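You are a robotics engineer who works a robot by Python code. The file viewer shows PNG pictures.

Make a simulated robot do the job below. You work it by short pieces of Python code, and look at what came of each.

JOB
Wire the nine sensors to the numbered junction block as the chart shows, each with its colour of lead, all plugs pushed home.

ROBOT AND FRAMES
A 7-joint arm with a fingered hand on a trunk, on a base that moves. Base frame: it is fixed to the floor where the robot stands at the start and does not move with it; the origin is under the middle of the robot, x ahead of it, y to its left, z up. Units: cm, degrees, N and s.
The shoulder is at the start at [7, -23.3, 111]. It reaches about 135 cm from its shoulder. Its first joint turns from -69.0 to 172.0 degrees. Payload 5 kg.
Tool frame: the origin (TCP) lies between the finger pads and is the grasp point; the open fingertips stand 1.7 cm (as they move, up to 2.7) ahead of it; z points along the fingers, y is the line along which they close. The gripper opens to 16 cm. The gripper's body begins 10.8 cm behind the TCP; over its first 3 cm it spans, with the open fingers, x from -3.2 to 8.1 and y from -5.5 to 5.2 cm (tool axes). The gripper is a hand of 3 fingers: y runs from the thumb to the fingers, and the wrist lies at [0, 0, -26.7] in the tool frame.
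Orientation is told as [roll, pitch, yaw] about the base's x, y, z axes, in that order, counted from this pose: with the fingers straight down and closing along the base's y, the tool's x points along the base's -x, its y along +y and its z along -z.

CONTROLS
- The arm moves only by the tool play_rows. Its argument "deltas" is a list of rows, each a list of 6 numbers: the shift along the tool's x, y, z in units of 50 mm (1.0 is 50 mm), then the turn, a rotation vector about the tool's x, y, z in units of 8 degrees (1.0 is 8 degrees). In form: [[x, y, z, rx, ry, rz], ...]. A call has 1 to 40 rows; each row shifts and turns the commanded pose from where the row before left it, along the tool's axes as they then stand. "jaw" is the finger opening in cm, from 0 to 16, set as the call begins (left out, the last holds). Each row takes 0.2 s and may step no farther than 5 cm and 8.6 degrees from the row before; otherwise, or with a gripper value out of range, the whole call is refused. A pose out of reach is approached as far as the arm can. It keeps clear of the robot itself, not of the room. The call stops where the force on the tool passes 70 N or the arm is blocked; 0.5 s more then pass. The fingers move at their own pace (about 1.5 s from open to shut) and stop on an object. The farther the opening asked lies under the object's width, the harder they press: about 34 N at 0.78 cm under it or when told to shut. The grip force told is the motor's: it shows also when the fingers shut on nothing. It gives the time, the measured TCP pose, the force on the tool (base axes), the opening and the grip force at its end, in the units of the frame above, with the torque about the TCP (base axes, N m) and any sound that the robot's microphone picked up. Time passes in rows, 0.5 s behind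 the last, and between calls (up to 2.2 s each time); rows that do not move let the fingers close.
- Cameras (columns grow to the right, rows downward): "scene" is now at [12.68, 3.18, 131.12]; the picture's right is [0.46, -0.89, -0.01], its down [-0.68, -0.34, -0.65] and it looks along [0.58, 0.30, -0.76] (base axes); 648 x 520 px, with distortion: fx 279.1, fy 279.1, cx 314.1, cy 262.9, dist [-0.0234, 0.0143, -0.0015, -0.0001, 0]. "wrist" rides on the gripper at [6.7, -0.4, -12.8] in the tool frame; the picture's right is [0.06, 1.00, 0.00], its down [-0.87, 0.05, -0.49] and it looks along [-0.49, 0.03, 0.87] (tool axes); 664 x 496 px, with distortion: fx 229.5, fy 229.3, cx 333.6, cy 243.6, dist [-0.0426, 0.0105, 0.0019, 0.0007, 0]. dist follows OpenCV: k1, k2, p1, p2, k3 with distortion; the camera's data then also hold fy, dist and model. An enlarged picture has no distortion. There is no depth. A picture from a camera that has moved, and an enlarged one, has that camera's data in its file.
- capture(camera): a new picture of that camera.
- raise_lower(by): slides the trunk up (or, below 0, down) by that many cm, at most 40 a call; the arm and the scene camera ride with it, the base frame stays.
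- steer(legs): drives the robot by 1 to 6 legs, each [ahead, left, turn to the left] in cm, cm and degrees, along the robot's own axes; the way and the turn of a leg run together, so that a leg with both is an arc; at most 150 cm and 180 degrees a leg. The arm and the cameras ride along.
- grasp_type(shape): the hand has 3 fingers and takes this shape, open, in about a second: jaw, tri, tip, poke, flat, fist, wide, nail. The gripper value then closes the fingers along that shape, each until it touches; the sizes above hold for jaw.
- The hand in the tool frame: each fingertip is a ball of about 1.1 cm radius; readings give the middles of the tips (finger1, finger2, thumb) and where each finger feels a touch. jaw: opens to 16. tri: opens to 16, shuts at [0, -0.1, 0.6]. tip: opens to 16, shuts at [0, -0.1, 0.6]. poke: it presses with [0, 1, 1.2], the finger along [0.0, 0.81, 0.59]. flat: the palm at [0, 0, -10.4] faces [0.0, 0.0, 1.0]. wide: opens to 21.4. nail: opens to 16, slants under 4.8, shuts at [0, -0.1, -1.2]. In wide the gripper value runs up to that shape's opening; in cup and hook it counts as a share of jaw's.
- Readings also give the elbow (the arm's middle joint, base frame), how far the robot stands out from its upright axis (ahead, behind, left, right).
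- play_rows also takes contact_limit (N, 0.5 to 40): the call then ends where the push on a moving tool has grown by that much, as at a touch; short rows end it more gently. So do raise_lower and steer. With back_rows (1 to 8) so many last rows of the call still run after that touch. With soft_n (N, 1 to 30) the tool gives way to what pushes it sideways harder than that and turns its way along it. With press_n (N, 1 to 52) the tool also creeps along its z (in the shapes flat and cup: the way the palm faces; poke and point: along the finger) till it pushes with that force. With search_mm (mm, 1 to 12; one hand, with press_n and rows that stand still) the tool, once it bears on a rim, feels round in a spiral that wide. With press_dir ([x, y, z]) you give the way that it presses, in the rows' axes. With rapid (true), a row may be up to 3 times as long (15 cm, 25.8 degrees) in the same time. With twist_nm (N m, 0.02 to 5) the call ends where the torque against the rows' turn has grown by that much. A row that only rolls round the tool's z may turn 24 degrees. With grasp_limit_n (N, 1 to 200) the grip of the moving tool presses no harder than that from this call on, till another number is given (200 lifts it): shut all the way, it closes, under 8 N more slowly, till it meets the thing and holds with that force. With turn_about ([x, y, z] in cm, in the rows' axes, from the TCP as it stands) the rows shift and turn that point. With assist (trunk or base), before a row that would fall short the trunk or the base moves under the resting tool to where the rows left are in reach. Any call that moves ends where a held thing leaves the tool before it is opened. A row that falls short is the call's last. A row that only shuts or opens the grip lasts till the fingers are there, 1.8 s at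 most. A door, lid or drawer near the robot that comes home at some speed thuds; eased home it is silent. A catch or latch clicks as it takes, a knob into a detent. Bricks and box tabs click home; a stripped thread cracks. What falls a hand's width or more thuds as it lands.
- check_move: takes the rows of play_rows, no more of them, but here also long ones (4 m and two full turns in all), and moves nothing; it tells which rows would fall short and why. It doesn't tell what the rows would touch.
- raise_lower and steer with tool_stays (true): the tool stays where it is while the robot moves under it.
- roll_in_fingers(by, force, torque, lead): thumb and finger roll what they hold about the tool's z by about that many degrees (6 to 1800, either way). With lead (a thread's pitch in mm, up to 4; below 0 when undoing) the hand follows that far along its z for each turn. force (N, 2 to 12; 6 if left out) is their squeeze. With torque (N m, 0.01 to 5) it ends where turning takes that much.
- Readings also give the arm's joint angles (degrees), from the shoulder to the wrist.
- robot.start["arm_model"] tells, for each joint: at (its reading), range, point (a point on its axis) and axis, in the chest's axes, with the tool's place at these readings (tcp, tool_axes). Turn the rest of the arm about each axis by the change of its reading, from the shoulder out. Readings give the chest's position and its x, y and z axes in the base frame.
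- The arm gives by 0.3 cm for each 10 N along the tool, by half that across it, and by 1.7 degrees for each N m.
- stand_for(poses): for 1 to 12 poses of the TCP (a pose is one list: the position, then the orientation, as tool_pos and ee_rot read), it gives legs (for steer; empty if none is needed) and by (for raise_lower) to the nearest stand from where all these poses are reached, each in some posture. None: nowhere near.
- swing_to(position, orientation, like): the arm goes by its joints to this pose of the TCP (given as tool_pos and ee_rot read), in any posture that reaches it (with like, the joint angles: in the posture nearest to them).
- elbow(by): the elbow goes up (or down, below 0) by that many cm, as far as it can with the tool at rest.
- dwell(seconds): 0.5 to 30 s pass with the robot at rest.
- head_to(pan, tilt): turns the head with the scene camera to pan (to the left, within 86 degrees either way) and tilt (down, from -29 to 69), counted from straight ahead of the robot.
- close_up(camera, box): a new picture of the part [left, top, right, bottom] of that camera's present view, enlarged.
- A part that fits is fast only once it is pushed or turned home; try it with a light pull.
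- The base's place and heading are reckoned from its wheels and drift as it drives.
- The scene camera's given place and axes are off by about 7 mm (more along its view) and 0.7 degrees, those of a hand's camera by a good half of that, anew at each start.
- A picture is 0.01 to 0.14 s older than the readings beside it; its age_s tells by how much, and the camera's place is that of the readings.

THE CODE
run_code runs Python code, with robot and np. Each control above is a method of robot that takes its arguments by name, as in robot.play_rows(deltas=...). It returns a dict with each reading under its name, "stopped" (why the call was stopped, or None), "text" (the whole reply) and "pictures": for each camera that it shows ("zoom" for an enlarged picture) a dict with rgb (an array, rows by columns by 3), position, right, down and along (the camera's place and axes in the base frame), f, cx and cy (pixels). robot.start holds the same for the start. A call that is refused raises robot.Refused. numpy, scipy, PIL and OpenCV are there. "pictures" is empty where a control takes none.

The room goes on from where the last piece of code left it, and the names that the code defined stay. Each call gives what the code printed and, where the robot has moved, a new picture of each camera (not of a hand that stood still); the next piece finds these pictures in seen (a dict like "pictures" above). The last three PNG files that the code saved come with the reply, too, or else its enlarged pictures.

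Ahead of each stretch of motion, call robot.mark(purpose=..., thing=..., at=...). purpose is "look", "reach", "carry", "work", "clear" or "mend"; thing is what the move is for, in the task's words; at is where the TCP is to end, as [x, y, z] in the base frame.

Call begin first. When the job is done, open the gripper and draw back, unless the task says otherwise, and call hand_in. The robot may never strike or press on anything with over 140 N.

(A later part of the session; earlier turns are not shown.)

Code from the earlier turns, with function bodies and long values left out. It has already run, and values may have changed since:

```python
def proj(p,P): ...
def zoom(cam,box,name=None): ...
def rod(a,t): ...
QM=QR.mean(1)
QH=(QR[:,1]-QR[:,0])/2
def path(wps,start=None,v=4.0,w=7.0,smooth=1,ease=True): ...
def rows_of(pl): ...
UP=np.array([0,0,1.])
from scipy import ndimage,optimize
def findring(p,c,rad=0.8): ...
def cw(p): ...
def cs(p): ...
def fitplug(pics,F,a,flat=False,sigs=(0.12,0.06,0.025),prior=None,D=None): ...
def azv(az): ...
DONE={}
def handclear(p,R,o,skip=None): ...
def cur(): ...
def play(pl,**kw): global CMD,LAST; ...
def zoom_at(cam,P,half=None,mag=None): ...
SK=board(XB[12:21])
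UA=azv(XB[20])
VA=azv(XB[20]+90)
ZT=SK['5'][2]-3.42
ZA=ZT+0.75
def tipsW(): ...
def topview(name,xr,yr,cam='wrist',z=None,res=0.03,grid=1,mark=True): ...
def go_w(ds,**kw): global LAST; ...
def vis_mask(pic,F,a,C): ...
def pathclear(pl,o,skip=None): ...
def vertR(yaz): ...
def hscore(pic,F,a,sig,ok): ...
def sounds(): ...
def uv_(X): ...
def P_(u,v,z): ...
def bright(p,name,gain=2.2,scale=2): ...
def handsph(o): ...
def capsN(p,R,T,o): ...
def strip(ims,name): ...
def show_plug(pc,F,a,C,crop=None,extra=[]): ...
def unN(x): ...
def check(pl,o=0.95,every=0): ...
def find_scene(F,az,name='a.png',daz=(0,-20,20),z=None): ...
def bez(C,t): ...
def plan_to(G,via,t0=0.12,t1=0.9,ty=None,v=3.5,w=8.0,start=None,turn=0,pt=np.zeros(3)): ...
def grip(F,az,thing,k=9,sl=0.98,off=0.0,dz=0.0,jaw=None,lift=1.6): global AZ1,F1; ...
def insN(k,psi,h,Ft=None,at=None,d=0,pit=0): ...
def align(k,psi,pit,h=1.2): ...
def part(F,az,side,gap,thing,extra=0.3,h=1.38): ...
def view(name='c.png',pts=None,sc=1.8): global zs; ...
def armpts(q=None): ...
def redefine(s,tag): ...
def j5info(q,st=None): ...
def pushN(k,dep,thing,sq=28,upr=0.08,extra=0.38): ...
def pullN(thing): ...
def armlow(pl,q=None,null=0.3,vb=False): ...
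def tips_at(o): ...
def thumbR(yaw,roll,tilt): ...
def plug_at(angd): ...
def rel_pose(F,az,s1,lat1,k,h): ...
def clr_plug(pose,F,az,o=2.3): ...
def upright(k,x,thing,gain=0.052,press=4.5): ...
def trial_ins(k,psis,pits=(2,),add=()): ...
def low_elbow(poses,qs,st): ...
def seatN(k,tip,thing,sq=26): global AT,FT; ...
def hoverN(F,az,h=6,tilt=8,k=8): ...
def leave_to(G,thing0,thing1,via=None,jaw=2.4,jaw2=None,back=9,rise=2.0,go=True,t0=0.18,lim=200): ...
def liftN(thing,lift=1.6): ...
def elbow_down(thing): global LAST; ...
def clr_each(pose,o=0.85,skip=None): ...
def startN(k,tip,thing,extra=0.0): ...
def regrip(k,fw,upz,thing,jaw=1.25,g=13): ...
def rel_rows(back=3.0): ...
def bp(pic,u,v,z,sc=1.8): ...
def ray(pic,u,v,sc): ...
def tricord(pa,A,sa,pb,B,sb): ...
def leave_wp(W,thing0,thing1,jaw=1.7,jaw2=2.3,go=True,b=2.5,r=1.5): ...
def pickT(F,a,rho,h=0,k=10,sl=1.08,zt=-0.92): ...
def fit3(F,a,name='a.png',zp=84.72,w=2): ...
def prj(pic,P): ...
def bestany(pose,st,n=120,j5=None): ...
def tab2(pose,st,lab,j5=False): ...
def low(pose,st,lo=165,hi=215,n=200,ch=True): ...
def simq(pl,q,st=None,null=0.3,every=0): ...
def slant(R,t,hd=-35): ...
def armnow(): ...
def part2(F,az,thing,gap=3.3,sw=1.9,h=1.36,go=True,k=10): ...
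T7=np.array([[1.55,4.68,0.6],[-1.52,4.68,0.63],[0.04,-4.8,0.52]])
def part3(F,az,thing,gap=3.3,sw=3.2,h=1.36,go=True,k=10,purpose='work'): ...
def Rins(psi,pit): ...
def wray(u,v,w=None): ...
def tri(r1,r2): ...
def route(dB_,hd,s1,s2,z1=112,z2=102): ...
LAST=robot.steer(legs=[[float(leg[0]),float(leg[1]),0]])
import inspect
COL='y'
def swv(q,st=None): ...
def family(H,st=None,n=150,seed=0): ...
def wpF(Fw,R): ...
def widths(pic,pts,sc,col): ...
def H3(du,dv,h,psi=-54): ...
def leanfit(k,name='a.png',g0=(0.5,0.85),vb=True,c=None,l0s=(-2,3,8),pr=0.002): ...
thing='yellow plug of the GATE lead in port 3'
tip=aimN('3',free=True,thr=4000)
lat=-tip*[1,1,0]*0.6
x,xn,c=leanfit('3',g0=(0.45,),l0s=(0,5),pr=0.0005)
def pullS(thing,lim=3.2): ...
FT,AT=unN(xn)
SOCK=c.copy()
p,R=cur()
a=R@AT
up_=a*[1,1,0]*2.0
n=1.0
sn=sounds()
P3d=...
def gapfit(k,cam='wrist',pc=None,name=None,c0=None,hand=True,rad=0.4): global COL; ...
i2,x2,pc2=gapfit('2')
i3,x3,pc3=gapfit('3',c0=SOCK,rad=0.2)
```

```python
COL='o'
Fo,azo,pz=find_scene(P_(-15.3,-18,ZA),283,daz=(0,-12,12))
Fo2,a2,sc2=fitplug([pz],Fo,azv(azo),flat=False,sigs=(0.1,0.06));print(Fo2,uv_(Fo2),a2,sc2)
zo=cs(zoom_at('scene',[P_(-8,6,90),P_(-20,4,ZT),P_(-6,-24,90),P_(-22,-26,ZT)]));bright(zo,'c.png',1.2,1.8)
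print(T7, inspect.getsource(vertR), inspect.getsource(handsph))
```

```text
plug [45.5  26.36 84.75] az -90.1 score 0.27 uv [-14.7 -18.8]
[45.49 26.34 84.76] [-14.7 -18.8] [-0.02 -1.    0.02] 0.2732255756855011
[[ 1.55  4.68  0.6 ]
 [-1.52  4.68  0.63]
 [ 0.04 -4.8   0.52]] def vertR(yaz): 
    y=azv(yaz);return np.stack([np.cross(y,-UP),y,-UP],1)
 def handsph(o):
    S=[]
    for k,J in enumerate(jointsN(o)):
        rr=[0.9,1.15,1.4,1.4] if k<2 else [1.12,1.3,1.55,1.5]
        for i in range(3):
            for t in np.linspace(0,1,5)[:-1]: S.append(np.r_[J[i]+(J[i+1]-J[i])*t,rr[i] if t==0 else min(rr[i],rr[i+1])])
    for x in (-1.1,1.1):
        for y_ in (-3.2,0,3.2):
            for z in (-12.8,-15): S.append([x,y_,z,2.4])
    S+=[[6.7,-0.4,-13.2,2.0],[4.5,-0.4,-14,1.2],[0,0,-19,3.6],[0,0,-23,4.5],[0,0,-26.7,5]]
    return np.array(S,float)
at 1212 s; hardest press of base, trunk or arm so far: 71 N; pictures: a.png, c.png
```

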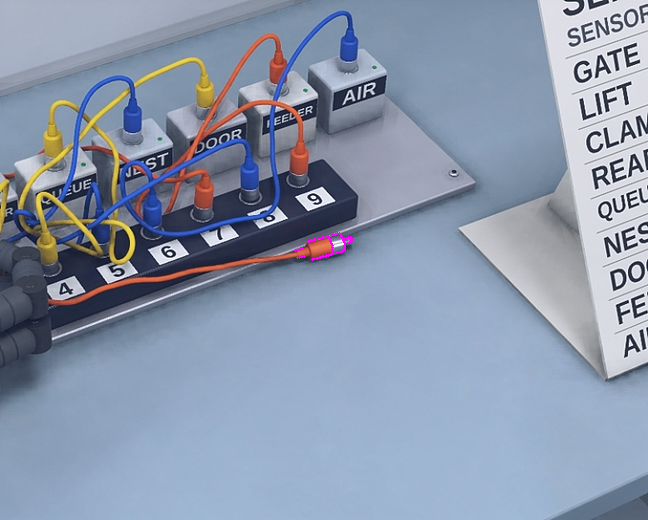

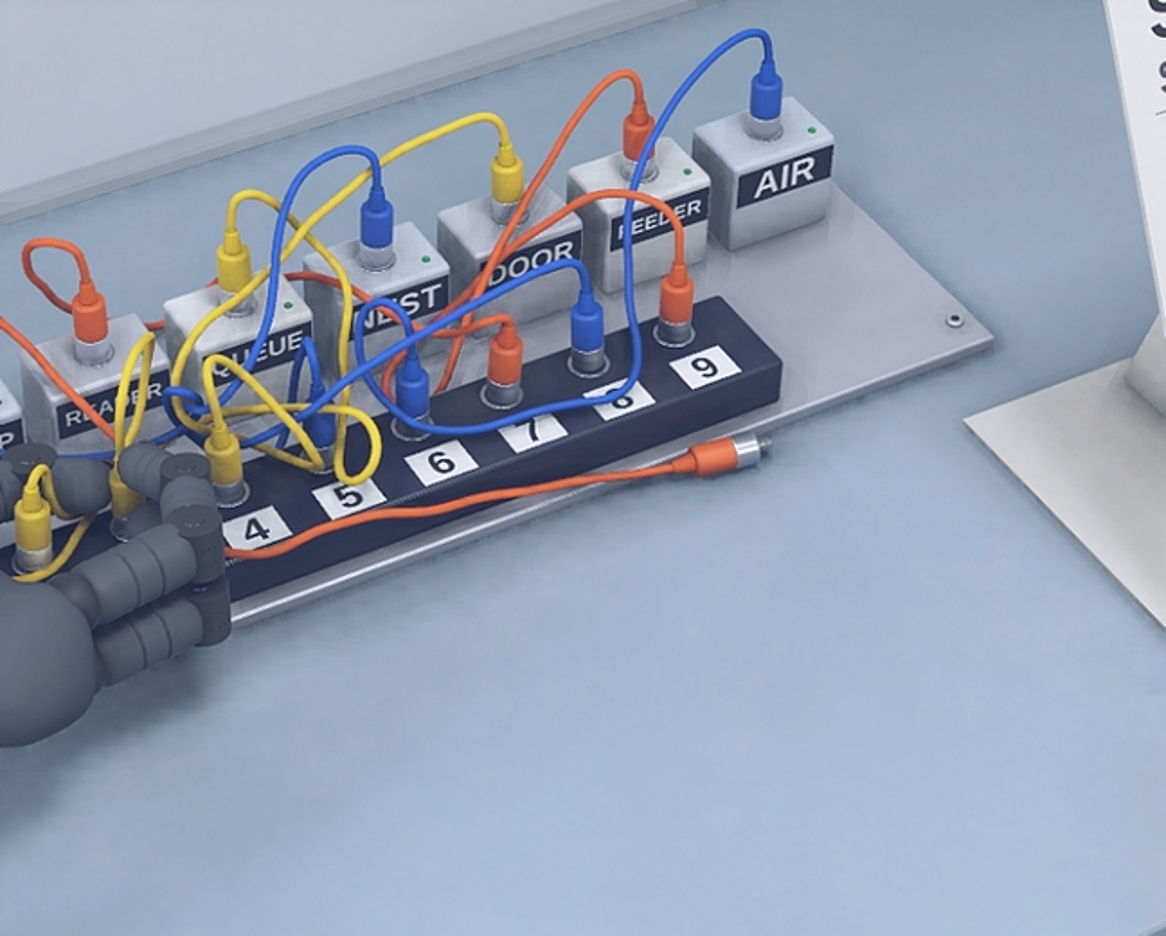

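```python
zb_=cs(zoom_at('scene',[P_(-9,-8,88),P_(-17,-9,ZT),P_(-8,-22,88),P_(-17,-23,ZT)],mag=8));bright(zb_,'c.png',1.3,1.8)
for nm,(x_,y_),z in (('blk top front R',(780,365),87.4),('blk bottom R',(779,403),84.4),('plate corner',(992,341),84.4),('blk top back R',(718,295),87.4),('port9',(673,333),87.4),('port7',(501,394),87.4),('port4',(229,492),87.4)):
    print(nm,uv_(bp(zo,x_,y_,z)))
for z in (87.6,86.5,85.5,84.8): print(z,[uv_(bp(zo,x_,y_,z)).tolist() for x_,y_ in ((230,552),(265,553),(320,530),(370,513),(440,512),(510,493),(600,478),(670,468))])
print(uv_(SK['9']),uv_(SK['7']),uv_(SK['4']))
```

```text
blk top front R [-13.1 -21.1]
blk bottom R [-12.5 -21.7]
plate corner [-13.5 -32.9]
blk top back R [ -7.6 -21.3]
port9 [ -8.9 -18. ]
port7 [-8.9 -9.1]
port4 [-9.   4.4]
87.6 [[-12.5, 6.0], [-13.3, 4.7], [-13.1, 2.0], [-13.2, -0.3], [-14.5, -3.0], [-14.9, -6.2], [-15.9, -10.1], [-16.8, -13.1]]
86.5 [[-11.5, 5.5], [-12.2, 4.2], [-12.1, 1.6], [-12.1, -0.8], [-13.5, -3.5], [-13.9, -6.8], [-14.9, -10.7], [-15.8, -13.7]]
85.5 [[-10.5, 5.1], [-11.3, 3.8], [-11.1, 1.1], [-11.2, -1.3], [-12.6, -4.0], [-13.0, -7.3], [-14.0, -11.3], [-14.9, -14.3]]
84.8 [[-9.9, 4.9], [-10.6, 3.5], [-10.5, 0.8], [-10.6, -1.6], [-11.9, -4.4], [-12.3, -7.7], [-13.4, -11.7], [-14.3, -14.8]]
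[ -8.6 -18. ] [-8.6 -9. ] [-8.6  4.5]
at 1212 s; hardest press of base, trunk or arm so far: 71 N; pictures: c.png
```

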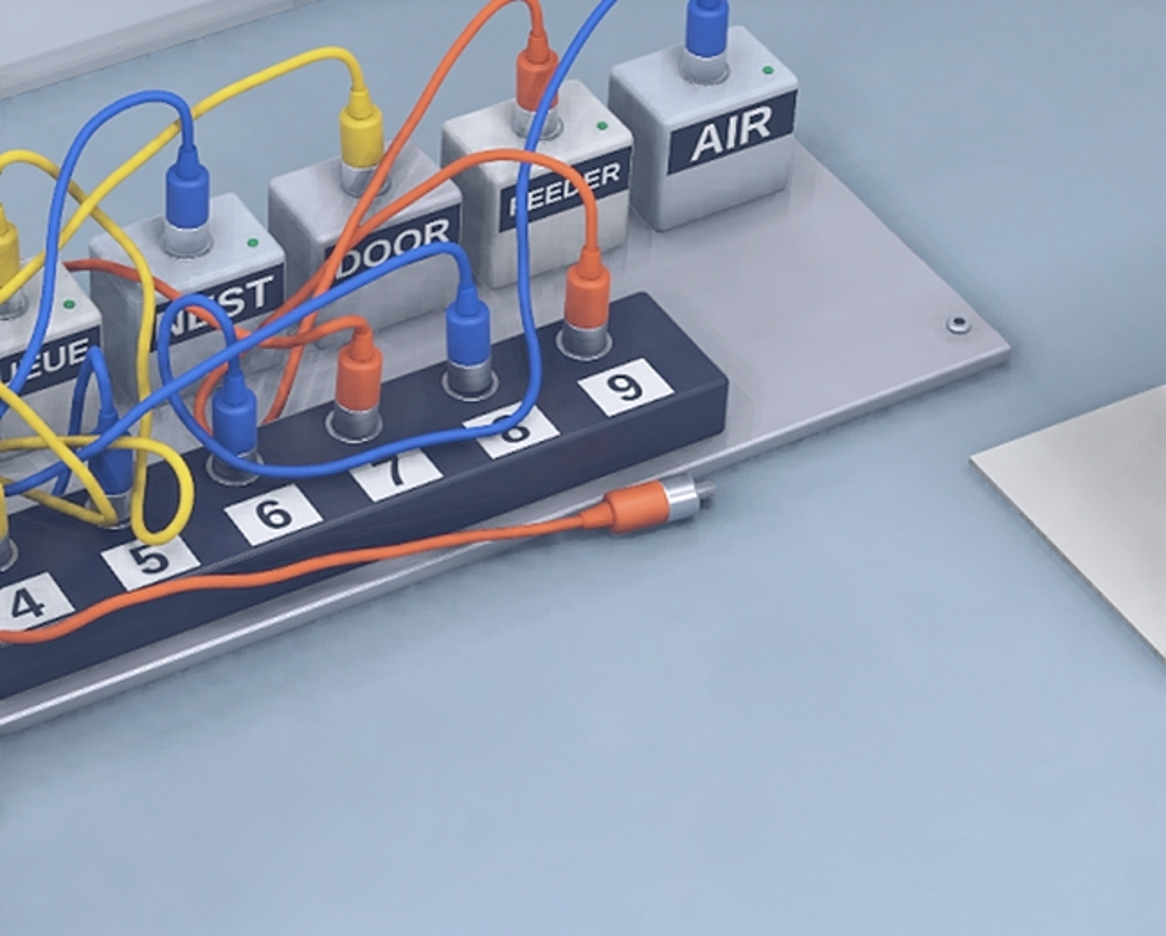

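```python
for az_ in (200,230,255):
  for (u_,v_,z_) in ((-15,4,89.2),(-24,-8,85)):
    H=(P_(u_,v_,z_),vertR(az_+100));fam=family(H,n=200);print('az',az_,(u_,v_));last={}
    for s,q,P in fam:
        key=(int(s//35),q[6]>60,q[4]>0)
        m=(QH-np.abs(q-QM)).min()
        if key in last or m<8: continue
        last[key]=1
        print('   sw %3d'%s,q.round(0),'m %.0f'%m,'elb',P[3].round(0))
```

```text
az 200 (-15, 4)
   sw 162 [  36.   20.    1.   57.   74. -106.   -6.] m 9 elb [ -4.  52. 114.]
   sw 175 [  30.   15.   17.   69.   20. -102.   38.] m 13 elb [ -9.  54. 109.]
   sw 182 [  30.   13.   26.   69.  -11. -102.   62.] m 13 elb [ -9.  55. 109.]
   sw 267 [ 72.  -1.  96.  57.  75. -12. -66.] m 9 elb [  9.  73. 137.]
   sw 280 [ 78.   1. 108.  59.  68.  -2. -72.] m 16 elb [ 11.  73. 141.]
az 200 (-24, -8)
   sw 162 [  26.   23.   11.   63.   75. -106.  -16.] m 9 elb [-10.  46. 110.]
   sw 175 [  22.   16.   28.   74.   19. -101.   29.] m 14 elb [-15.  49. 106.]
   sw 180 [  22.   15.   33.   74.   -1. -101.   44.] m 14 elb [-15.  51. 106.]
   sw 185 [  24.   14.   40.   73.  -25. -101.   63.] m 14 elb [-14.  51. 106.]
   sw 261 [ 66.   5.  95.  63.  76. -20. -76.] m 8 elb [  9.  68. 131.]
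   sw 294 [ 81.  10. 123.  68.  58.   3. -91.] m 24 elb [ 13.  65. 144.]
az 230 (-15, 4)
   sw  52 [  87.   46. -130.   64.  -50.   15.  164.] m 8 elb [  9.  36. 150.]
   sw  75 [ 73.  50. -98.  60. -66.   1. 150.] m 18 elb [  7.  33. 142.]
   sw 162 [  36.   20.    0.   57.   75. -106.  -37.] m 9 elb [ -4.  52. 114.]
   sw 176 [  30.   14.   19.   69.   13. -102.   13.] m 13 elb [ -9.  54. 109.]
   sw 180 [  30.   13.   23.   70.   -3. -102.   26.] m 13 elb [ -9.  55. 109.]
   sw 191 [  34.   12.   36.   64.  -51. -104.   64.] m 11 elb [ -6.  56. 111.]
   sw 267 [ 72.  -1.  96.  57.  75. -12. -96.] m 9 elb [  9.  73. 136.]
   sw 284 [  79.    1.  112.   60.   66.    1. -103.] m 18 elb [ 11.  73. 142.]
az 230 (-24, -8)
   sw  49 [  86.   57. -132.   70.  -45.   12.  159.] m 13 elb [  4.  26. 149.]
   sw  70 [ 66.  61. -96.  67. -61.  -0. 146.] m 23 elb [ -0.  23. 142.]
   sw 166 [  24.   21.   16.   67.   61. -104.  -34.] m 11 elb [-12.  47. 108.]
   sw 176 [  22.   16.   29.   74.   15. -101.    2.] m 14 elb [-15.  50. 106.]
   sw 180 [  22.   15.   33.   74.   -1. -101.   15.] m 14 elb [-15.  51. 106.]
   sw 193 [  28.   14.   48.   67.  -60. -103.   60.] m 12 elb [-10.  52. 108.]
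   sw 263 [  67.    5.   97.   63.   75.  -18. -107.] m 9 elb [  9.  68. 132.]
   sw 280 [  75.    7.  112.   66.   66.   -6. -115.] m 18 elb [ 11.  67. 139.]
az 255 (-15, 4)
   sw  46 [  90.   45. -137.   65.  -46.   18.  143.] m 10 elb [ 10.  37. 152.]
   sw  73 [  74.   50. -101.   60.  -65.    2.  127.] m 19 elb [  7.  33. 143.]
   sw 162 [  35.   20.    1.   58.   73. -106.  -60.] m 9 elb [ -4.  52. 113.]
   sw 177 [  30.   14.   20.   69.    9. -102.   -9.] m 13 elb [ -9.  54. 109.]
   sw 180 [  30.   14.   23.   70.   -0. -102.   -1.] m 13 elb [ -9.  55. 109.]
   sw 272 [  74.   -0.  100.   58.   73.   -8. -123.] m 11 elb [ 10.  73. 138.]
   sw 296 [  84.    3.  123.   62.   58.    9. -135.] m 24 elb [ 12.  71. 147.]
az 255 (-24, -8)
   sw  46 [  88.   56. -136.   71.  -43.   13.  135.] m 11 elb [  4.  27. 150.]
   sw  71 [ 66.  61. -95.  67. -61.  -0. 121.] m 23 elb [ -0.  23. 142.]
   sw 165 [  24.   21.   15.   67.   63. -104.  -61.] m 11 elb [-12.  47. 108.]
   sw 177 [  22.   16.   30.   74.   12. -101.  -20.] m 14 elb [-15.  50. 106.]
   sw 180 [  22.   15.   34.   74.   -2. -101.  -10.] m 14 elb [-15.  51. 106.]
   sw 261 [  66.    5.   95.   63.   76.  -20. -132.] m 8 elb [  9.  68. 132.]
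   sw 292 [  80.    9.  122.   68.   59.    2. -146.] m 25 elb [ 13.  65. 143.]
at 1212 s; hardest press of base, trunk or arm so far: 71 N; pictures: none, as the robot has not moved
```

```python
p,R=cur();zb=R[:,2]*[1,1,0];zb/=np.linalg.norm(zb)
rl=[(p,R),(p+zb*0.1-UP*0.05,R),(p+zb*0.15+UP*0.35,R),(p+UP*1.3+zb*0.1,R),(p+UP*2.5,R),(p+UP*3.8-zb*0.3,R),(p+UP*5.2-zb*0.9,R),(p+UP*6.4-zb*2.0,R),(p+UP*7.2-zb*3.4,R)]
print([clr_each(w,1.6,skip='3') for w in rl]);print([handclear(*w,1.6)['sens'] for w in rl]);armlow(rl)
robot.mark(purpose='clear',thing='yellow plug of the GATE lead in port 3',at=list(map(float,rl[-1][0])))
play(rl,jaw=1.6,grasp_limit_n=200,contact_limit=10);print(sounds())
P4=cw(zoom('wrist',[215,215,465,405]));bright(P4,'b.png',1.3,1.7)
view('c.png',[P_(3,24,95),P_(-22,24,ZT),P_(3,-22,95),P_(-22,-22,ZT)])
```

```text
[{'2': [0.67, 0.5, 1.29]}, {'2': [0.7, 0.55, 1.36]}, {'2': [0.86, 0.58, 1.21]}, {'2': [1.34, 0.81, 1.0]}, {'2': [2.16, 1.45, 1.18]}, {}, {}, {}, {}]
[2.18, 2.12, 2.09, 2.24, 2.78, 3.71, 4.98, 6.32, 7.46]
j5 low 96.6 margin 14(j2) chart 47.5 err 0.0 q [24. -7. 11. 69. 59.  0. 77.] elbow [-20.  73. 105.]
t 1216.0 stop None pos [46.12 56.75 96.87] err [ 0.04  0.05 -0.12] ang 0.1 F [0.2, 0.7, -0.1] open 1.61 grip 0.1 q [24.2, -10.3, 15.8, 70.9, 55.6, 3.5, 73.8] elb [-20.81, 75.3, 105.14]
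    torque: [0.03, 0.02, 0.01] | fingertips: [[1.46, 1.8, -1.16], [-1.51, 1.75, -1.28], [-0.02, -2.07, -1.31]] | joints allow a turn about the tool's z of: [0.0, -260.0] | hardest press of base, trunk or arm so far: 71 N
['hardest press of base, trunk or arm so far: 71 N']
at 1216 s; hardest press of base, trunk or arm so far: 71 N; pictures: scene, wrist, b.png, c.png
```

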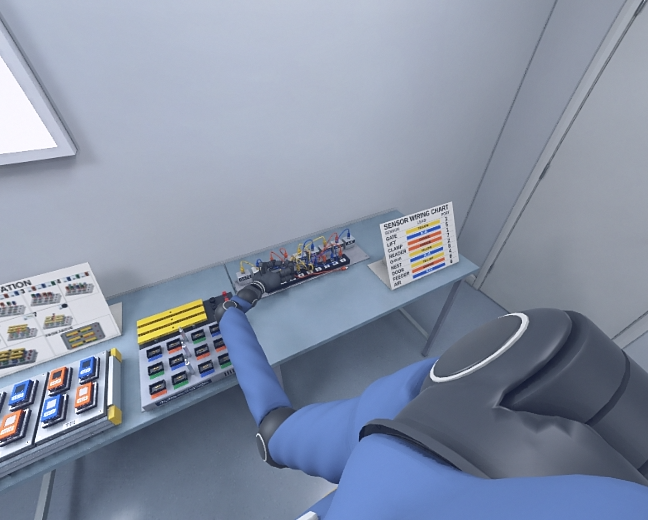

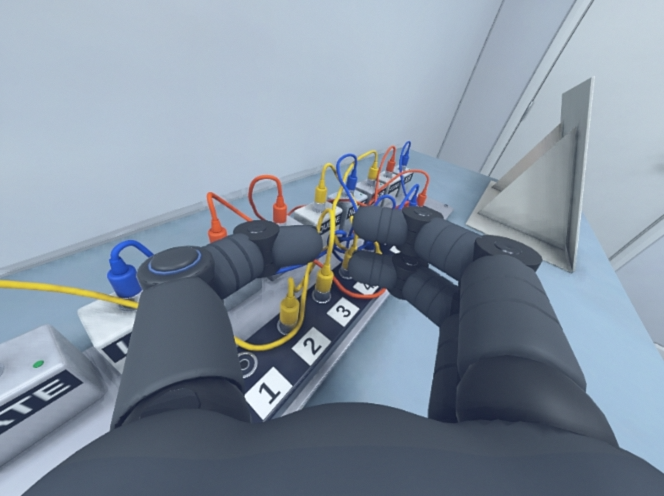

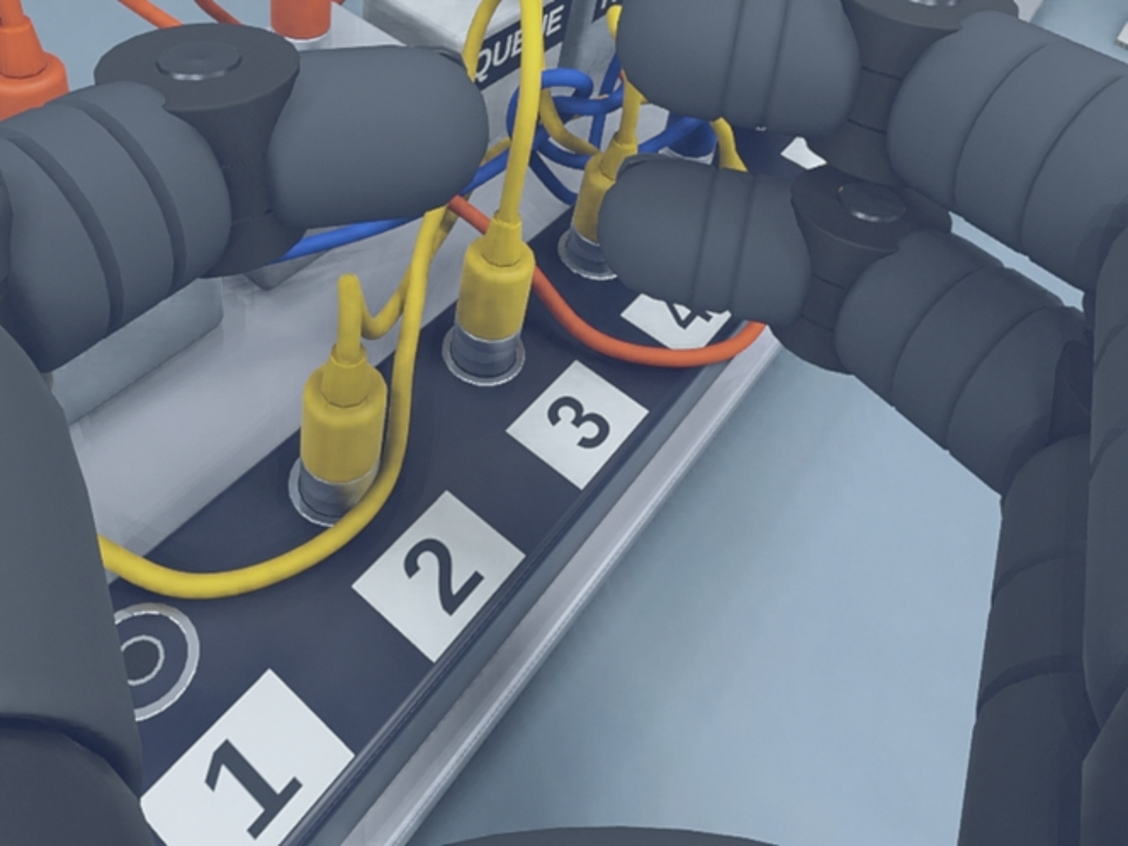

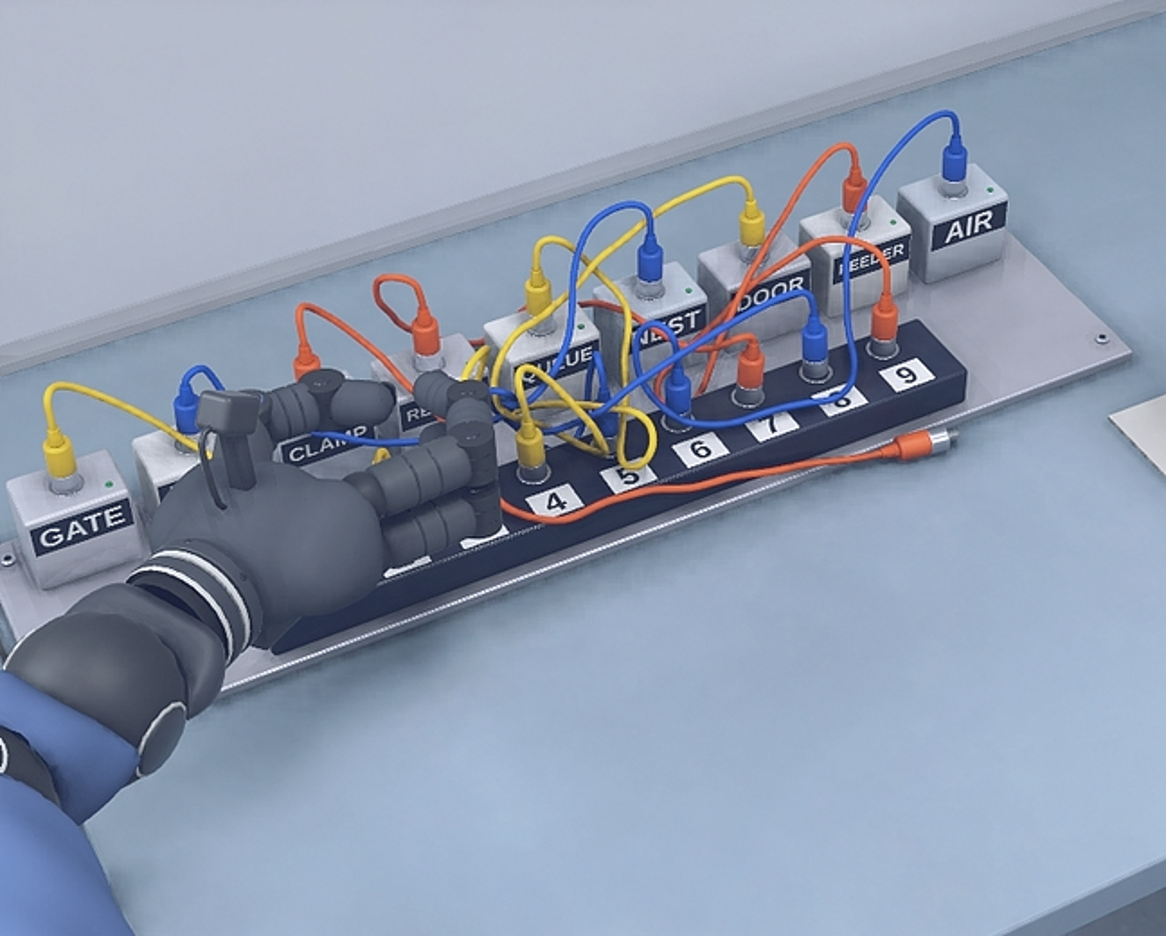

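```python
zs4=cs(zoom_at('scene',[SK['3']+UP*5,SK['3']-UA*7,SK['6']-UA*6,SK['6']+UP*5],mag=10));bright(zs4,'c.png',1.3,1.8)
print(proj(zs4,[SK['4'],SK['5'],SK['6']])*1.8,proj(P4,[SK['3'],SK['2'],SK['1']])*1.7)
print([uv_(bp(P4,x_,y_,87.7,1.7)).tolist() for x_,y_ in ((540,285),(580,330),(640,353),(700,355),(755,330))])
```

```text
[[461.15 479.47]
 [617.06 424.19]
 [769.34 370.19]] [[478.67 350.9 ]
 [332.36 481.59]
 [131.39 661.09]]
[[-8.5, 6.6], [-10.0, 7.1], [-11.4, 6.6], [-12.5, 5.7], [-13.1, 4.0]]
at 1216 s; hardest press of base, trunk or arm so far: 71 N; pictures: c.png
```

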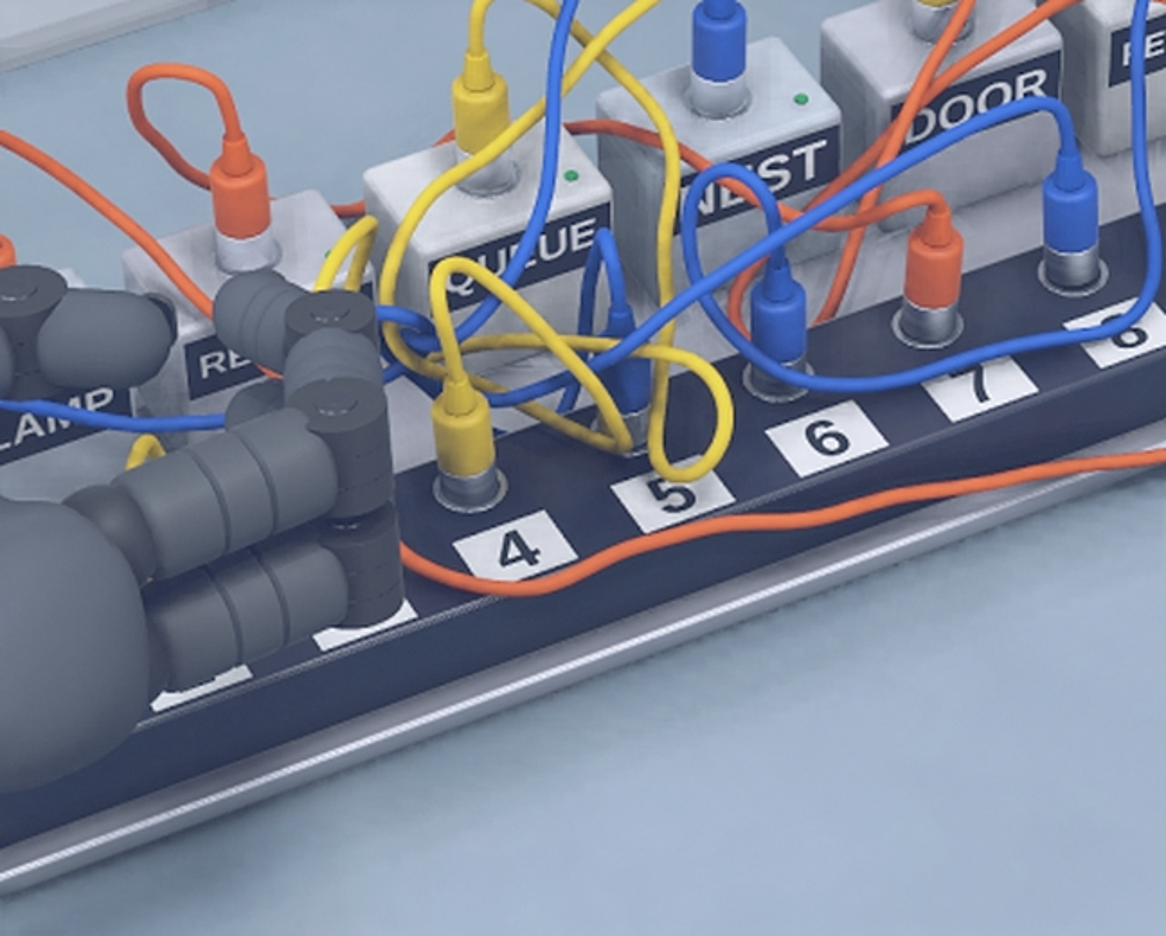

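```python
Ps=dict(zs4);c4=bp(zs4,470,487,SK['4'][2],1.8);print(c4-SK['4']);Ps['position']=list(np.array(zs4['position'])+SK['4']-c4)
Pw=dict(P4);c3=bp(P4,484,352,SK['3'][2],1.7);print(c3-SK['3']);Pw['position']=list(np.array(P4['position'])+SK['3']-c3)
tricord(Pw,[(640,353),(680,357),(720,350),(755,330)],1.7,Ps,[(405,555),(440,575),(480,587),(520,589),(560,580),(610,555),(660,538),(720,525)],1.8)
for z in (87.6,88.5,89.5,90.5): print(z,[uv_(bp(Ps,x_,y_,z,1.8)).tolist() for x_,y_ in ((657,440),(685,472),(722,420),(700,365),(625,445))])
print('edge',[uv_(bp(Ps,x_,y_,87.4,1.8)).tolist() for x_,y_ in ((140,725),(440,615),(760,498),(1000,410))])
```

```text
[-0.34 -0.13  0.  ]
[-0.1  -0.07  0.  ]
(640, 353) uv [-11.    5.7] z 86.6 e 0.00
(680, 357) uv [-12.    5.7] z 87.3 e 0.00
(720, 350) uv [-12.6   5. ] z 87.4 e 0.00
(755, 330) uv [-13.   4.] z 87.6 e 0.01
87.6 [[-9.5, -0.5], [-10.9, -0.6], [-9.6, -2.3], [-7.4, -2.8], [-9.2, 0.4]]
88.5 [[-10.3, -0.0], [-11.8, -0.1], [-10.5, -1.9], [-8.3, -2.3], [-10.1, 0.8]]
89.5 [[-11.3, 0.4], [-12.7, 0.3], [-11.4, -1.4], [-9.3, -1.8], [-11.1, 1.2]]
90.5 [[-12.3, 0.9], [-13.7, 0.8], [-12.4, -0.9], [-10.3, -1.3], [-12.1, 1.7]]
edge [[-12.5, 15.3], [-12.5, 7.2], [-12.5, -1.9], [-12.5, -9.0]]
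at 1216 s; hardest press of base, trunk or arm so far: 71 N; pictures: none, as the robot has not moved
```

```python
FM=(T7[0]+T7[1])/2
def hookP(u_,v_,z_,az_=250,tilt=0):
    R=vertR(az_+100);R=rod(R[:,0],np.radians(tilt))@R
    if (R@T7[2])[2]>(R@FM)[2]+0.2 and tilt: R=rod(vertR(az_+100)[:,0],np.radians(-tilt))@vertR(az_+100)
    return P_(u_,v_,z_)-R@FM,R
HH=hookP(-12.0,3.5,94.5,250,12);print([ (uv_(HH[0]+HH[1]@t),round((HH[0]+HH[1]@t)[2],1)) for t in T7])
q0=LAST['joint angles']
for W in ([(P_(-17,11,99),Rins(-30,12)),(P_(-19,7,99.5),Rins(0,40)),(P_(-18,5,98),Rins(35,68)),HH],
          [(P_(-17,11,99),Rins(-25,20)),(P_(-18,6,99),Rins(10,60)),HH],
          [(P_(-17,11,99),Rins(-20,10)),(P_(-18,6,99),Rins(10,45)),HH]):
    pl=path(W,v=3.5,w=7.5);q=simq(pl,q0,every=4);print(len(pl),pathclear(pl,4.8))
```

```text
[(array([-11.8,   5. ]), np.float64(94.5)), (array([-12.7,   2. ]), np.float64(94.5)), (array([-21.2,   6.2]), np.float64(92.6))]
   0 [46. 57. 97.] [24. -9. 15. 69. 57.  3. 75.] sw 197 elb [-20.  75. 105.] [78.5, 68.6, 61.0, 49.3] e0.0
   4 [40. 55. 99.] [  6.  -0.   8.  98.  39. -30.  75.] sw 181 elb [-33.  61.  99.] [76.3, 60.7, 54.0, 44.5] e0.0
   8 [38. 52. 99.] [  6.   6.  24. 106.  -9. -62.  93.] sw 175 elb [-32.  54.  99.] [71.3, 47.1, 44.4, 38.1] e0.0
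   12 [38. 51. 99.] [ 30.  -4.  57.  95. -62. -91.  88.] sw 212 elb [-14.  69. 107.] [71.2, 35.9, 35.9, 33.7] e0.0
   16 [39. 50. 97.] [  37.    0.   55.   84.  -55. -108.   62.] sw 212 elb [ -8.  67. 110.] [67.2, 32.0, 32.0, 31.9] e0.0
   20 [40. 50. 95.] [  30.    7.   39.   81.  -55. -103.   48.] sw 195 elb [-11.  60. 108.] [62.6, 32.7, 32.7, 34.0] e0.0
   21 [41. 50. 94.] [  29.    8.   37.   80.  -55. -101.   46.] sw 191 elb [-11.  58. 107.] [61.8, 32.9, 32.9, 34.3] e0.0
margin 7(j6) chart 31.8 err 0.0 q [  29.    8.   37.   80.  -55. -101.   46.] sw 191
22 {'table': 9.38, 'wall': 22.86, 'sens': 6.61, 'block': 7.56, 'chart': 25.16, 'plugs': 4.19}
   0 [46. 57. 97.] [24. -9. 15. 69. 57.  3. 75.] sw 197 elb [-20.  75. 105.] [78.5, 68.6, 61.0, 49.3] e0.0
   4 [41. 56. 99.] [  9.  -1.   9.  97.  42. -33.  72.] sw 183 elb [-31.  63.  99.] [76.0, 61.3, 54.3, 44.9] e0.0
   8 [39. 53. 99.] [  9.   5.  20. 104.   8. -67.  80.] sw 178 elb [-29.  57. 100.] [70.9, 49.9, 45.7, 39.4] e0.0
   12 [39. 51. 99.] [ 25.  -0.  41.  96. -19. -94.  67.] sw 198 elb [-17.  65. 104.] [69.1, 40.2, 37.2, 34.3] e0.0
   16 [40. 50. 97.] [ 27.   4.  39.  89. -29. -99.  51.] sw 195 elb [-14.  62. 106.] [65.6, 36.7, 35.8, 33.7] e0.0
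   20 [40. 50. 94.] [  27.    8.   34.   83.  -38. -100.   36.] sw 189 elb [-13.  58. 106.] [62.3, 34.9, 34.9, 34.2] e0.0
   21 [41. 50. 94.] [  27.    9.   33.   83.  -39. -100.   34.] sw 188 elb [-13.  57. 106.] [61.8, 34.8, 34.8, 34.3] e0.0
margin 14(j2) chart 33.7 err 0.0 q [  27.    9.   33.   83.  -39. -100.   34.] sw 188
22 {'table': 9.38, 'wall': 22.86, 'sens': 6.61, 'block': 7.56, 'chart': 25.57, 'plugs': 4.19}
   0 [46. 57. 97.] [24. -9. 15. 69. 57.  3. 75.] sw 197 elb [-20.  75. 105.] [78.5, 68.6, 61.0, 49.3] e0.0
   4 [41. 56. 98.] [  6.   1.   7.  96.  36. -24.  79.] sw 179 elb [-33.  60.  99.] [75.5, 59.6, 53.5, 44.7] e0.0
   8 [39. 53. 99.] [  1.  13.  16. 105.  -5. -52. 100.] sw 163 elb [-33.  47. 100.] [69.2, 46.6, 44.6, 38.7] e0.0
   12 [39. 51. 99.] [ 19.  11.  39.  94. -76. -71. 123.] sw 184 elb [-18.  53. 104.] [61.8, 32.8, 32.8, 33.5] e0.0
   16 [40. 50. 97.] [ 21.  37.   6.  84. -83. -52. 135.] sw 145 elb [-12.  33. 114.] [51.3, 30.4, 30.4, 33.0] e0.0
   20 [40. 50. 94.] [ 39.  51. -33.  76. -81. -38. 127.] sw 116 elb [ -4.  27. 127.] [49.3, 34.2, 34.8, 34.1] e0.0
   21 [41. 50. 94.] [ 43.  52. -41.  75. -80. -36. 125.] sw 111 elb [ -3.  27. 129.] [49.1, 35.0, 35.7, 34.3] e0.0
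margin 0(j5) chart 29.8 err 2.0 q [ 43.  52. -41.  75. -80. -36. 125.] sw 111
22 {'table': 9.38, 'wall': 22.86, 'sens': 6.61, 'block': 7.56, 'chart': 25.26, 'plugs': 4.19}
at 1216 s; hardest press of base, trunk or arm so far: 71 N; pictures: none, as the robot has not moved
```

```python
W=[(P_(-17,11,99),Rins(-25,20)),(P_(-18,6,99),Rins(10,60)),HH]
pl=path(W,v=3.5,w=7.5);q=simq(pl,q0)
SW=[hookP(-11.4,3.4,88.65,250,12),hookP(-13.0,3.1,88.6,250,11),hookP(-14.3,2.8,87.6,250,7),hookP(-15.6,2.3,86.2,250,3),hookP(-17,1.5,85.4,250,0),hookP(-23,-6,85.4,250,0)]
simq(path(SW,start=pl[-1],v=1,w=3),q)
ok,pc=check(pl,4.8)
if ok:
    robot.mark(purpose='reach',thing='cord of the orange CLAMP lead',at=list(map(float,HH[0])))
    play(pl,jaw=7.2,grasp_limit_n=200)
    P5=cw(zoom_at('wrist',[P_(-7,10,90),P_(-16,10,87),P_(-7,-5,90),P_(-16,-5,87)]));bright(P5,'b.png',1.3,1.7)
```

```text
margin 14(j2) chart 33.7 err 0.0 q [  27.    9.   33.   83.  -39. -100.   34.] sw 188
margin 10(j6) chart 23.8 err 0.0 q [  22.    9.   43.   81.  -31. -105.   17.] sw 189
21 rows {'table': 9.38, 'wall': 22.86, 'sens': 6.61, 'block': 7.56, 'chart': 25.57, 'plugs': 4.19} | every row is in reach
t 1220.7 stop None pos [40.39 49.64 94.28] err [-0.11  0.03  0.15] ang 0.2 F [0.5, 0.6, 0.6] open 7.15 grip 0.1 q [24.7, 9.3, 28.7, 85.4, -25.1, -99.9, 23.8] elb [-14.4, 56.59, 105.49]
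    torque: [-0.01, -0.01, -0.01] | fingertips: [[1.5, 4.56, 0.62], [-1.51, 4.66, 0.65], [0.01, -4.83, 0.52]] | joints allow a turn about the tool's z of: [220.0, -240.0] | hardest press of base, trunk or arm so far: 71 N
at 1221 s; hardest press of base, trunk or arm so far: 71 N; pictures: scene, wrist, b.png
```

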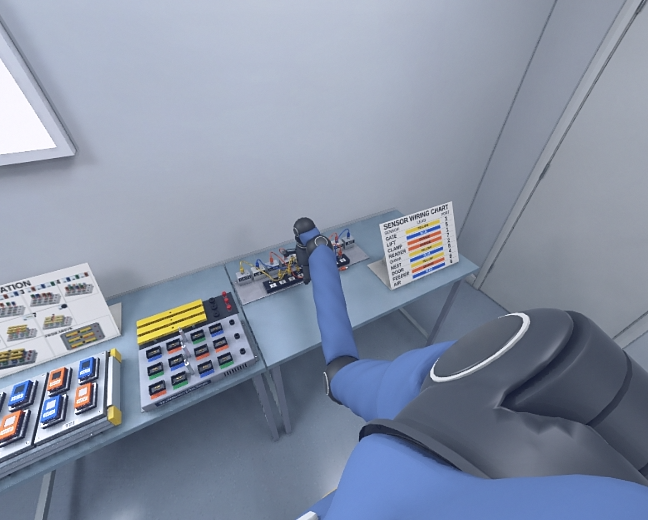

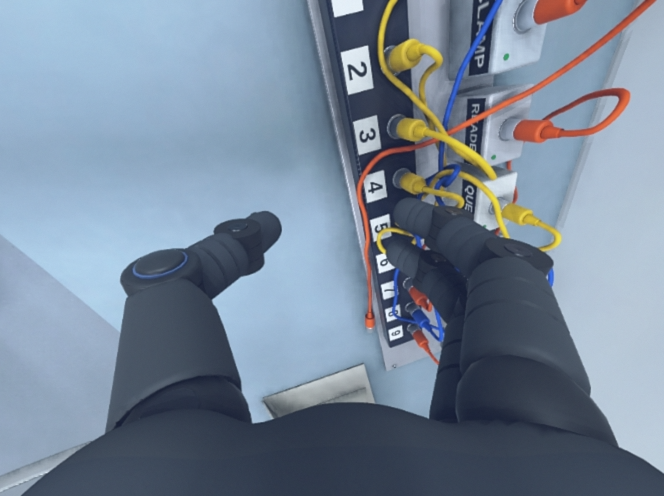

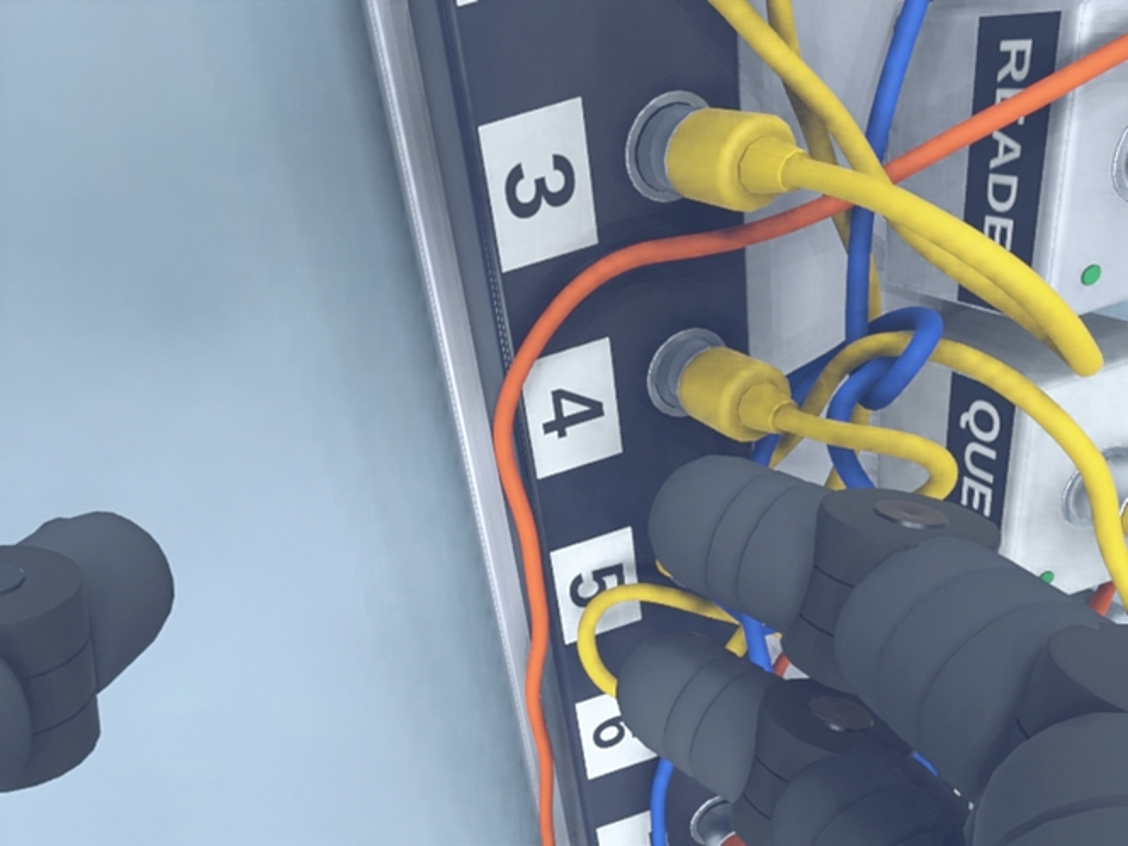

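```python
c3=bp(P5,677,146,SK['3'][2],1.7);c4=bp(P5,690,372,SK['4'][2],1.7);print(c3-SK['3'],c4-SK['4'])
DW=((c3-SK['3'])+(c4-SK['4']))/2
Pw=dict(P5);Pw['position']=list(np.array(P5['position'])-DW)
print('edge',[uv_(bp(Pw,x_,y_,87.4,1.7)).tolist() for x_,y_ in ((470,130),(500,320),(550,620))])
print('orange');tricord(Pw,[(640,255),(570,300),(520,365),(503,430),(520,510),(538,600),(532,690),(545,800)],1.7,Ps,[(380,530),(405,555),(440,575),(480,587),(520,589),(560,580),(610,555),(660,538),(720,525),(820,518),(900,495),(1000,477),(1100,462)],1.8)
print('loop');tricord(Pw,[(700,605),(640,592),(595,610),(587,650),(605,682)],1.7,Ps,[(668,300),(660,400),(656,440),(665,465),(690,472),(715,450),(724,410),(712,375),(680,355)],1.8)
print([(uv_(t),round(t[2],1)) for t in tipsW()])
```

```text
[-0.25 -0.06  0.  ] [-0.33 -0.04  0.  ]
edge [[-12.5, 10.3], [-12.6, 6.8], [-12.6, -0.5]]
orange
(640, 255) uv [-9.7  7.3] z 87.8 e 0.00
(570, 300) uv [-11.2   6.9] z 87.8 e 0.00
(520, 365) uv [-12.4   5.9] z 87.7 e 0.01
(503, 430) uv [-13.    4.7] z 87.8 e 0.00
(520, 510) uv [-13.    2.8] z 87.8 e 0.00
(538, 600) uv [-12.9   0.3] z 87.6 e 0.01
(532, 690) uv [-13.3  -2.5] z 87.1 e 0.01
(545, 800) uv [-13.4  -7. ] z 86.4 e 0.01
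loop
(700, 605) uv [-9.4 -0.6] z 88.6 e 0.00
(640, 592) uv [-10.2  -0.8] z 87.0 e 0.00
(595, 610) uv [-12.1   0.7] z 89.3 e 0.09
(587, 650) uv [-12.5  -0.2] z 89.3 e 0.00
(605, 682) uv [-13.2   1.2] z 92.5 e 0.00
[(array([-12.1,   5. ]), np.float64(94.6)), (array([-12.9,   2.1]), np.float64(94.6)), (array([-21.3,   6.3]), np.float64(92.8))]
at 1221 s; hardest press of base, trunk or arm so far: 71 N; pictures: none, as the robot has not moved
```

```python
SW=[hookP(-11.8,3.75,90.6,258,12),hookP(-11.65,3.75,88.65,260,12),hookP(-13.2,3.7,88.6,260,11),hookP(-14.1,3.6,88.1,260,9),hookP(-14.7,3.4,87.2,260,6.5),hookP(-15.5,3.0,86.3,260,3.5),hookP(-16.7,2.4,85.5,259,0),hookP(-19.5,0.3,85.4,257,0),hookP(-22,-3.0,85.4,255,0)]
pl=path(SW[:1],v=1.3,w=3.5,ease=False);pl+=path(SW[1:2],start=pl[-1],v=0.7,w=3,ease=False)[1:];n1=len(pl)
pl+=path(SW[2:7],start=pl[-1],v=0.6,w=2.5,ease=False,smooth=0)[1:];pl+=path(SW[7:],start=pl[-1],v=0.9,w=3,ease=False)[1:]
print(len(pl),'lowest tips',min(min((p_+R_@t)[2] for t in T7) for p_,R_ in pl));simq(pl,LAST['joint angles'])
print(robot.check_move(deltas=rows_of(pl))['text'].split('\n')[0])
robot.mark(purpose='work',thing='draw the cord of the orange CLAMP lead away from the block',at=list(map(float,pl[-1][0])))
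play(pl,contact_limit=6);print([(uv_(t),round(t[2],2)) for t in tipsW()])
view('c.png',[P_(0,18,92),P_(-32,16,ZT),P_(0,-22,92),P_(-32,-22,ZT)])
```

```text
27 lowest tips 85.385
margin 10(j6) chart 26.4 err 0.0 q [  21.    9.   38.   82.  -23. -105.    9.] sw 186
every row is in reach
t 1226.6 stop stopped in row 19: the force on the tool changed by as much as was asked; the commanded pose now lies on the row's line, as far along as the tool got pos [35.76 46.7  86.18] err [4.41 5.18 0.17] ang 3.9 F [1.0, 0.9, 3.9] open 7.15 grip 0.2 q [24.4, 9.1, 34.1, 77.6, -28.7, -103.4, 14.2] elb [-14.77, 56.51, 105.15]
    torque: [0.0, -0.17, 0.0] | fingertips: [[1.43, 4.7, 0.66], [-1.53, 4.62, 0.6], [0.01, -4.83, 0.52]] | joints allow a turn about the tool's z of: [240.0, -220.0] | hardest press of base, trunk or arm so far: 71 N | stopped in row 19: the force on the tool changed by as much as was asked; the commanded pose now lies on the row's line, as far along as the tool got
[(array([-17. ,   3.3]), np.float64(85.57)), (array([-17.5,   0.4]), np.float64(85.63)), (array([-26.6,   3.3]), np.float64(85.62))]
at 1227 s; hardest press of base, trunk or arm so far: 71 N; pictures: scene, wrist, c.png
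```

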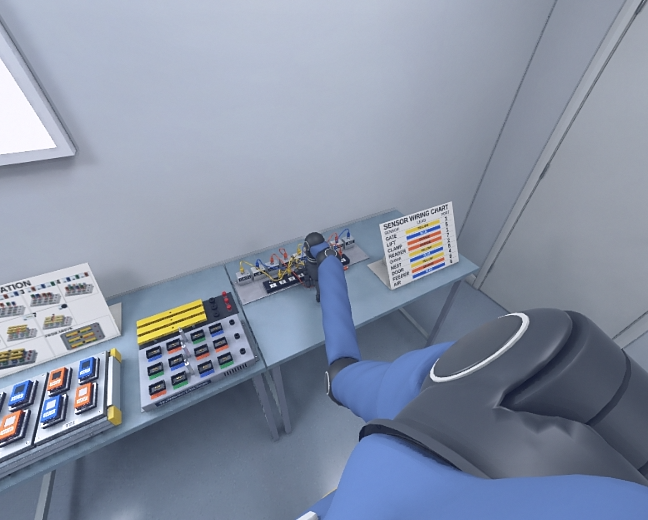

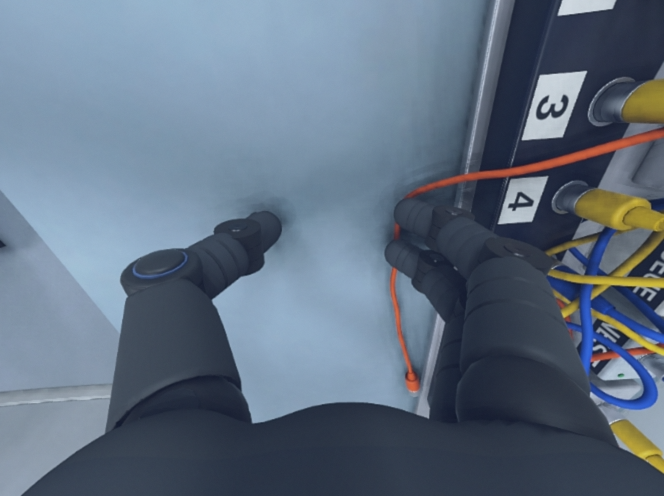

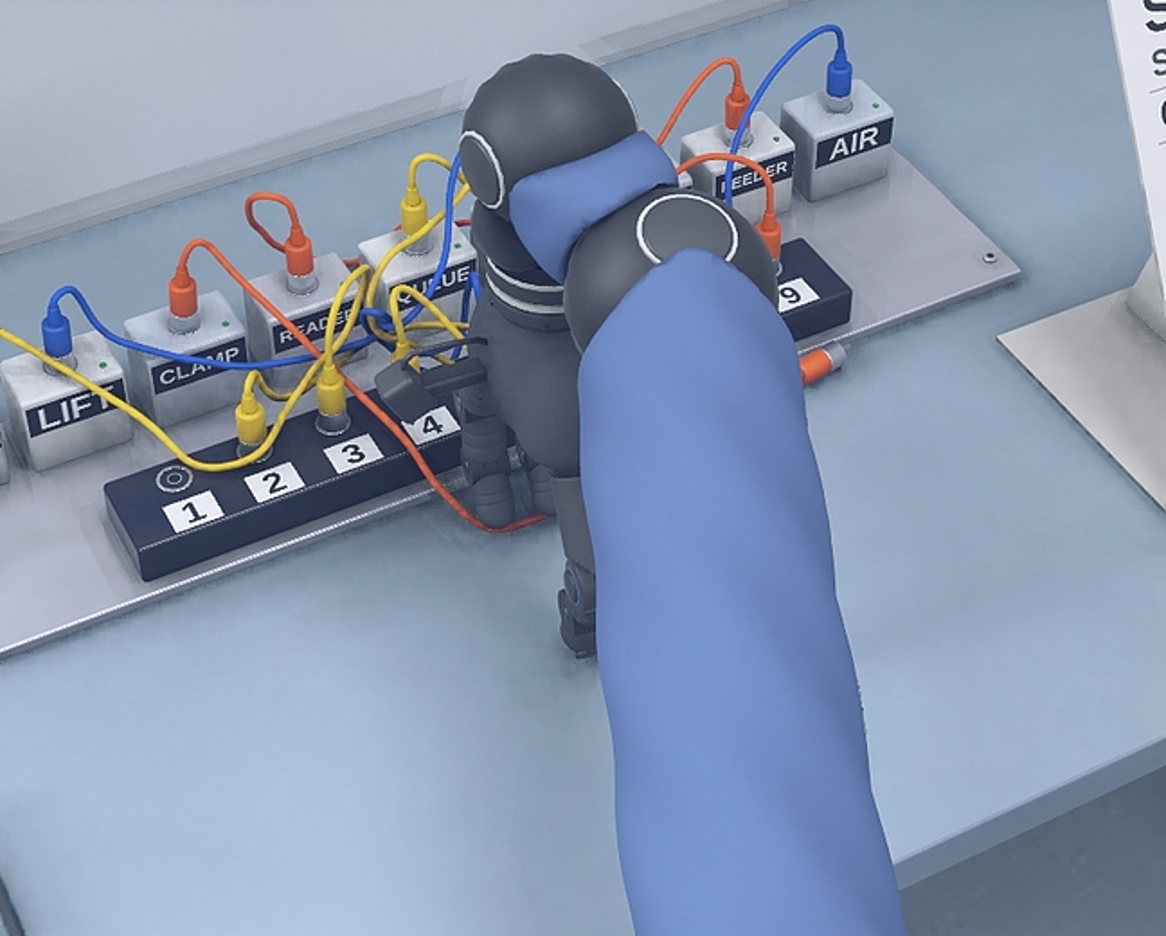

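```python
P6=cw(zoom('wrist',[300,150,520,410]));bright(P6,'b.png',1.4,1.7);print(P6['rgb'].shape)
print(LAST.get('touch'),LAST['torque'])
print(proj(P6,list(tipsW()))*1.7)
topview('a.png',(33,49),(24,52),z=ZT+0.2,res=0.03);print(tipsW())
```

```text
(498, 664, 3)
None [0.0, -0.17, 0.0]
[[559.85 213.8 ]
 [527.04 338.31]
 [ 91.14 256.52]]
[[40.5  48.03 85.57]
 [40.36 45.08 85.63]
 [30.94 46.8  85.62]]
at 1227 s; hardest press of base, trunk or arm so far: 71 N; pictures: b.png, a.png
```

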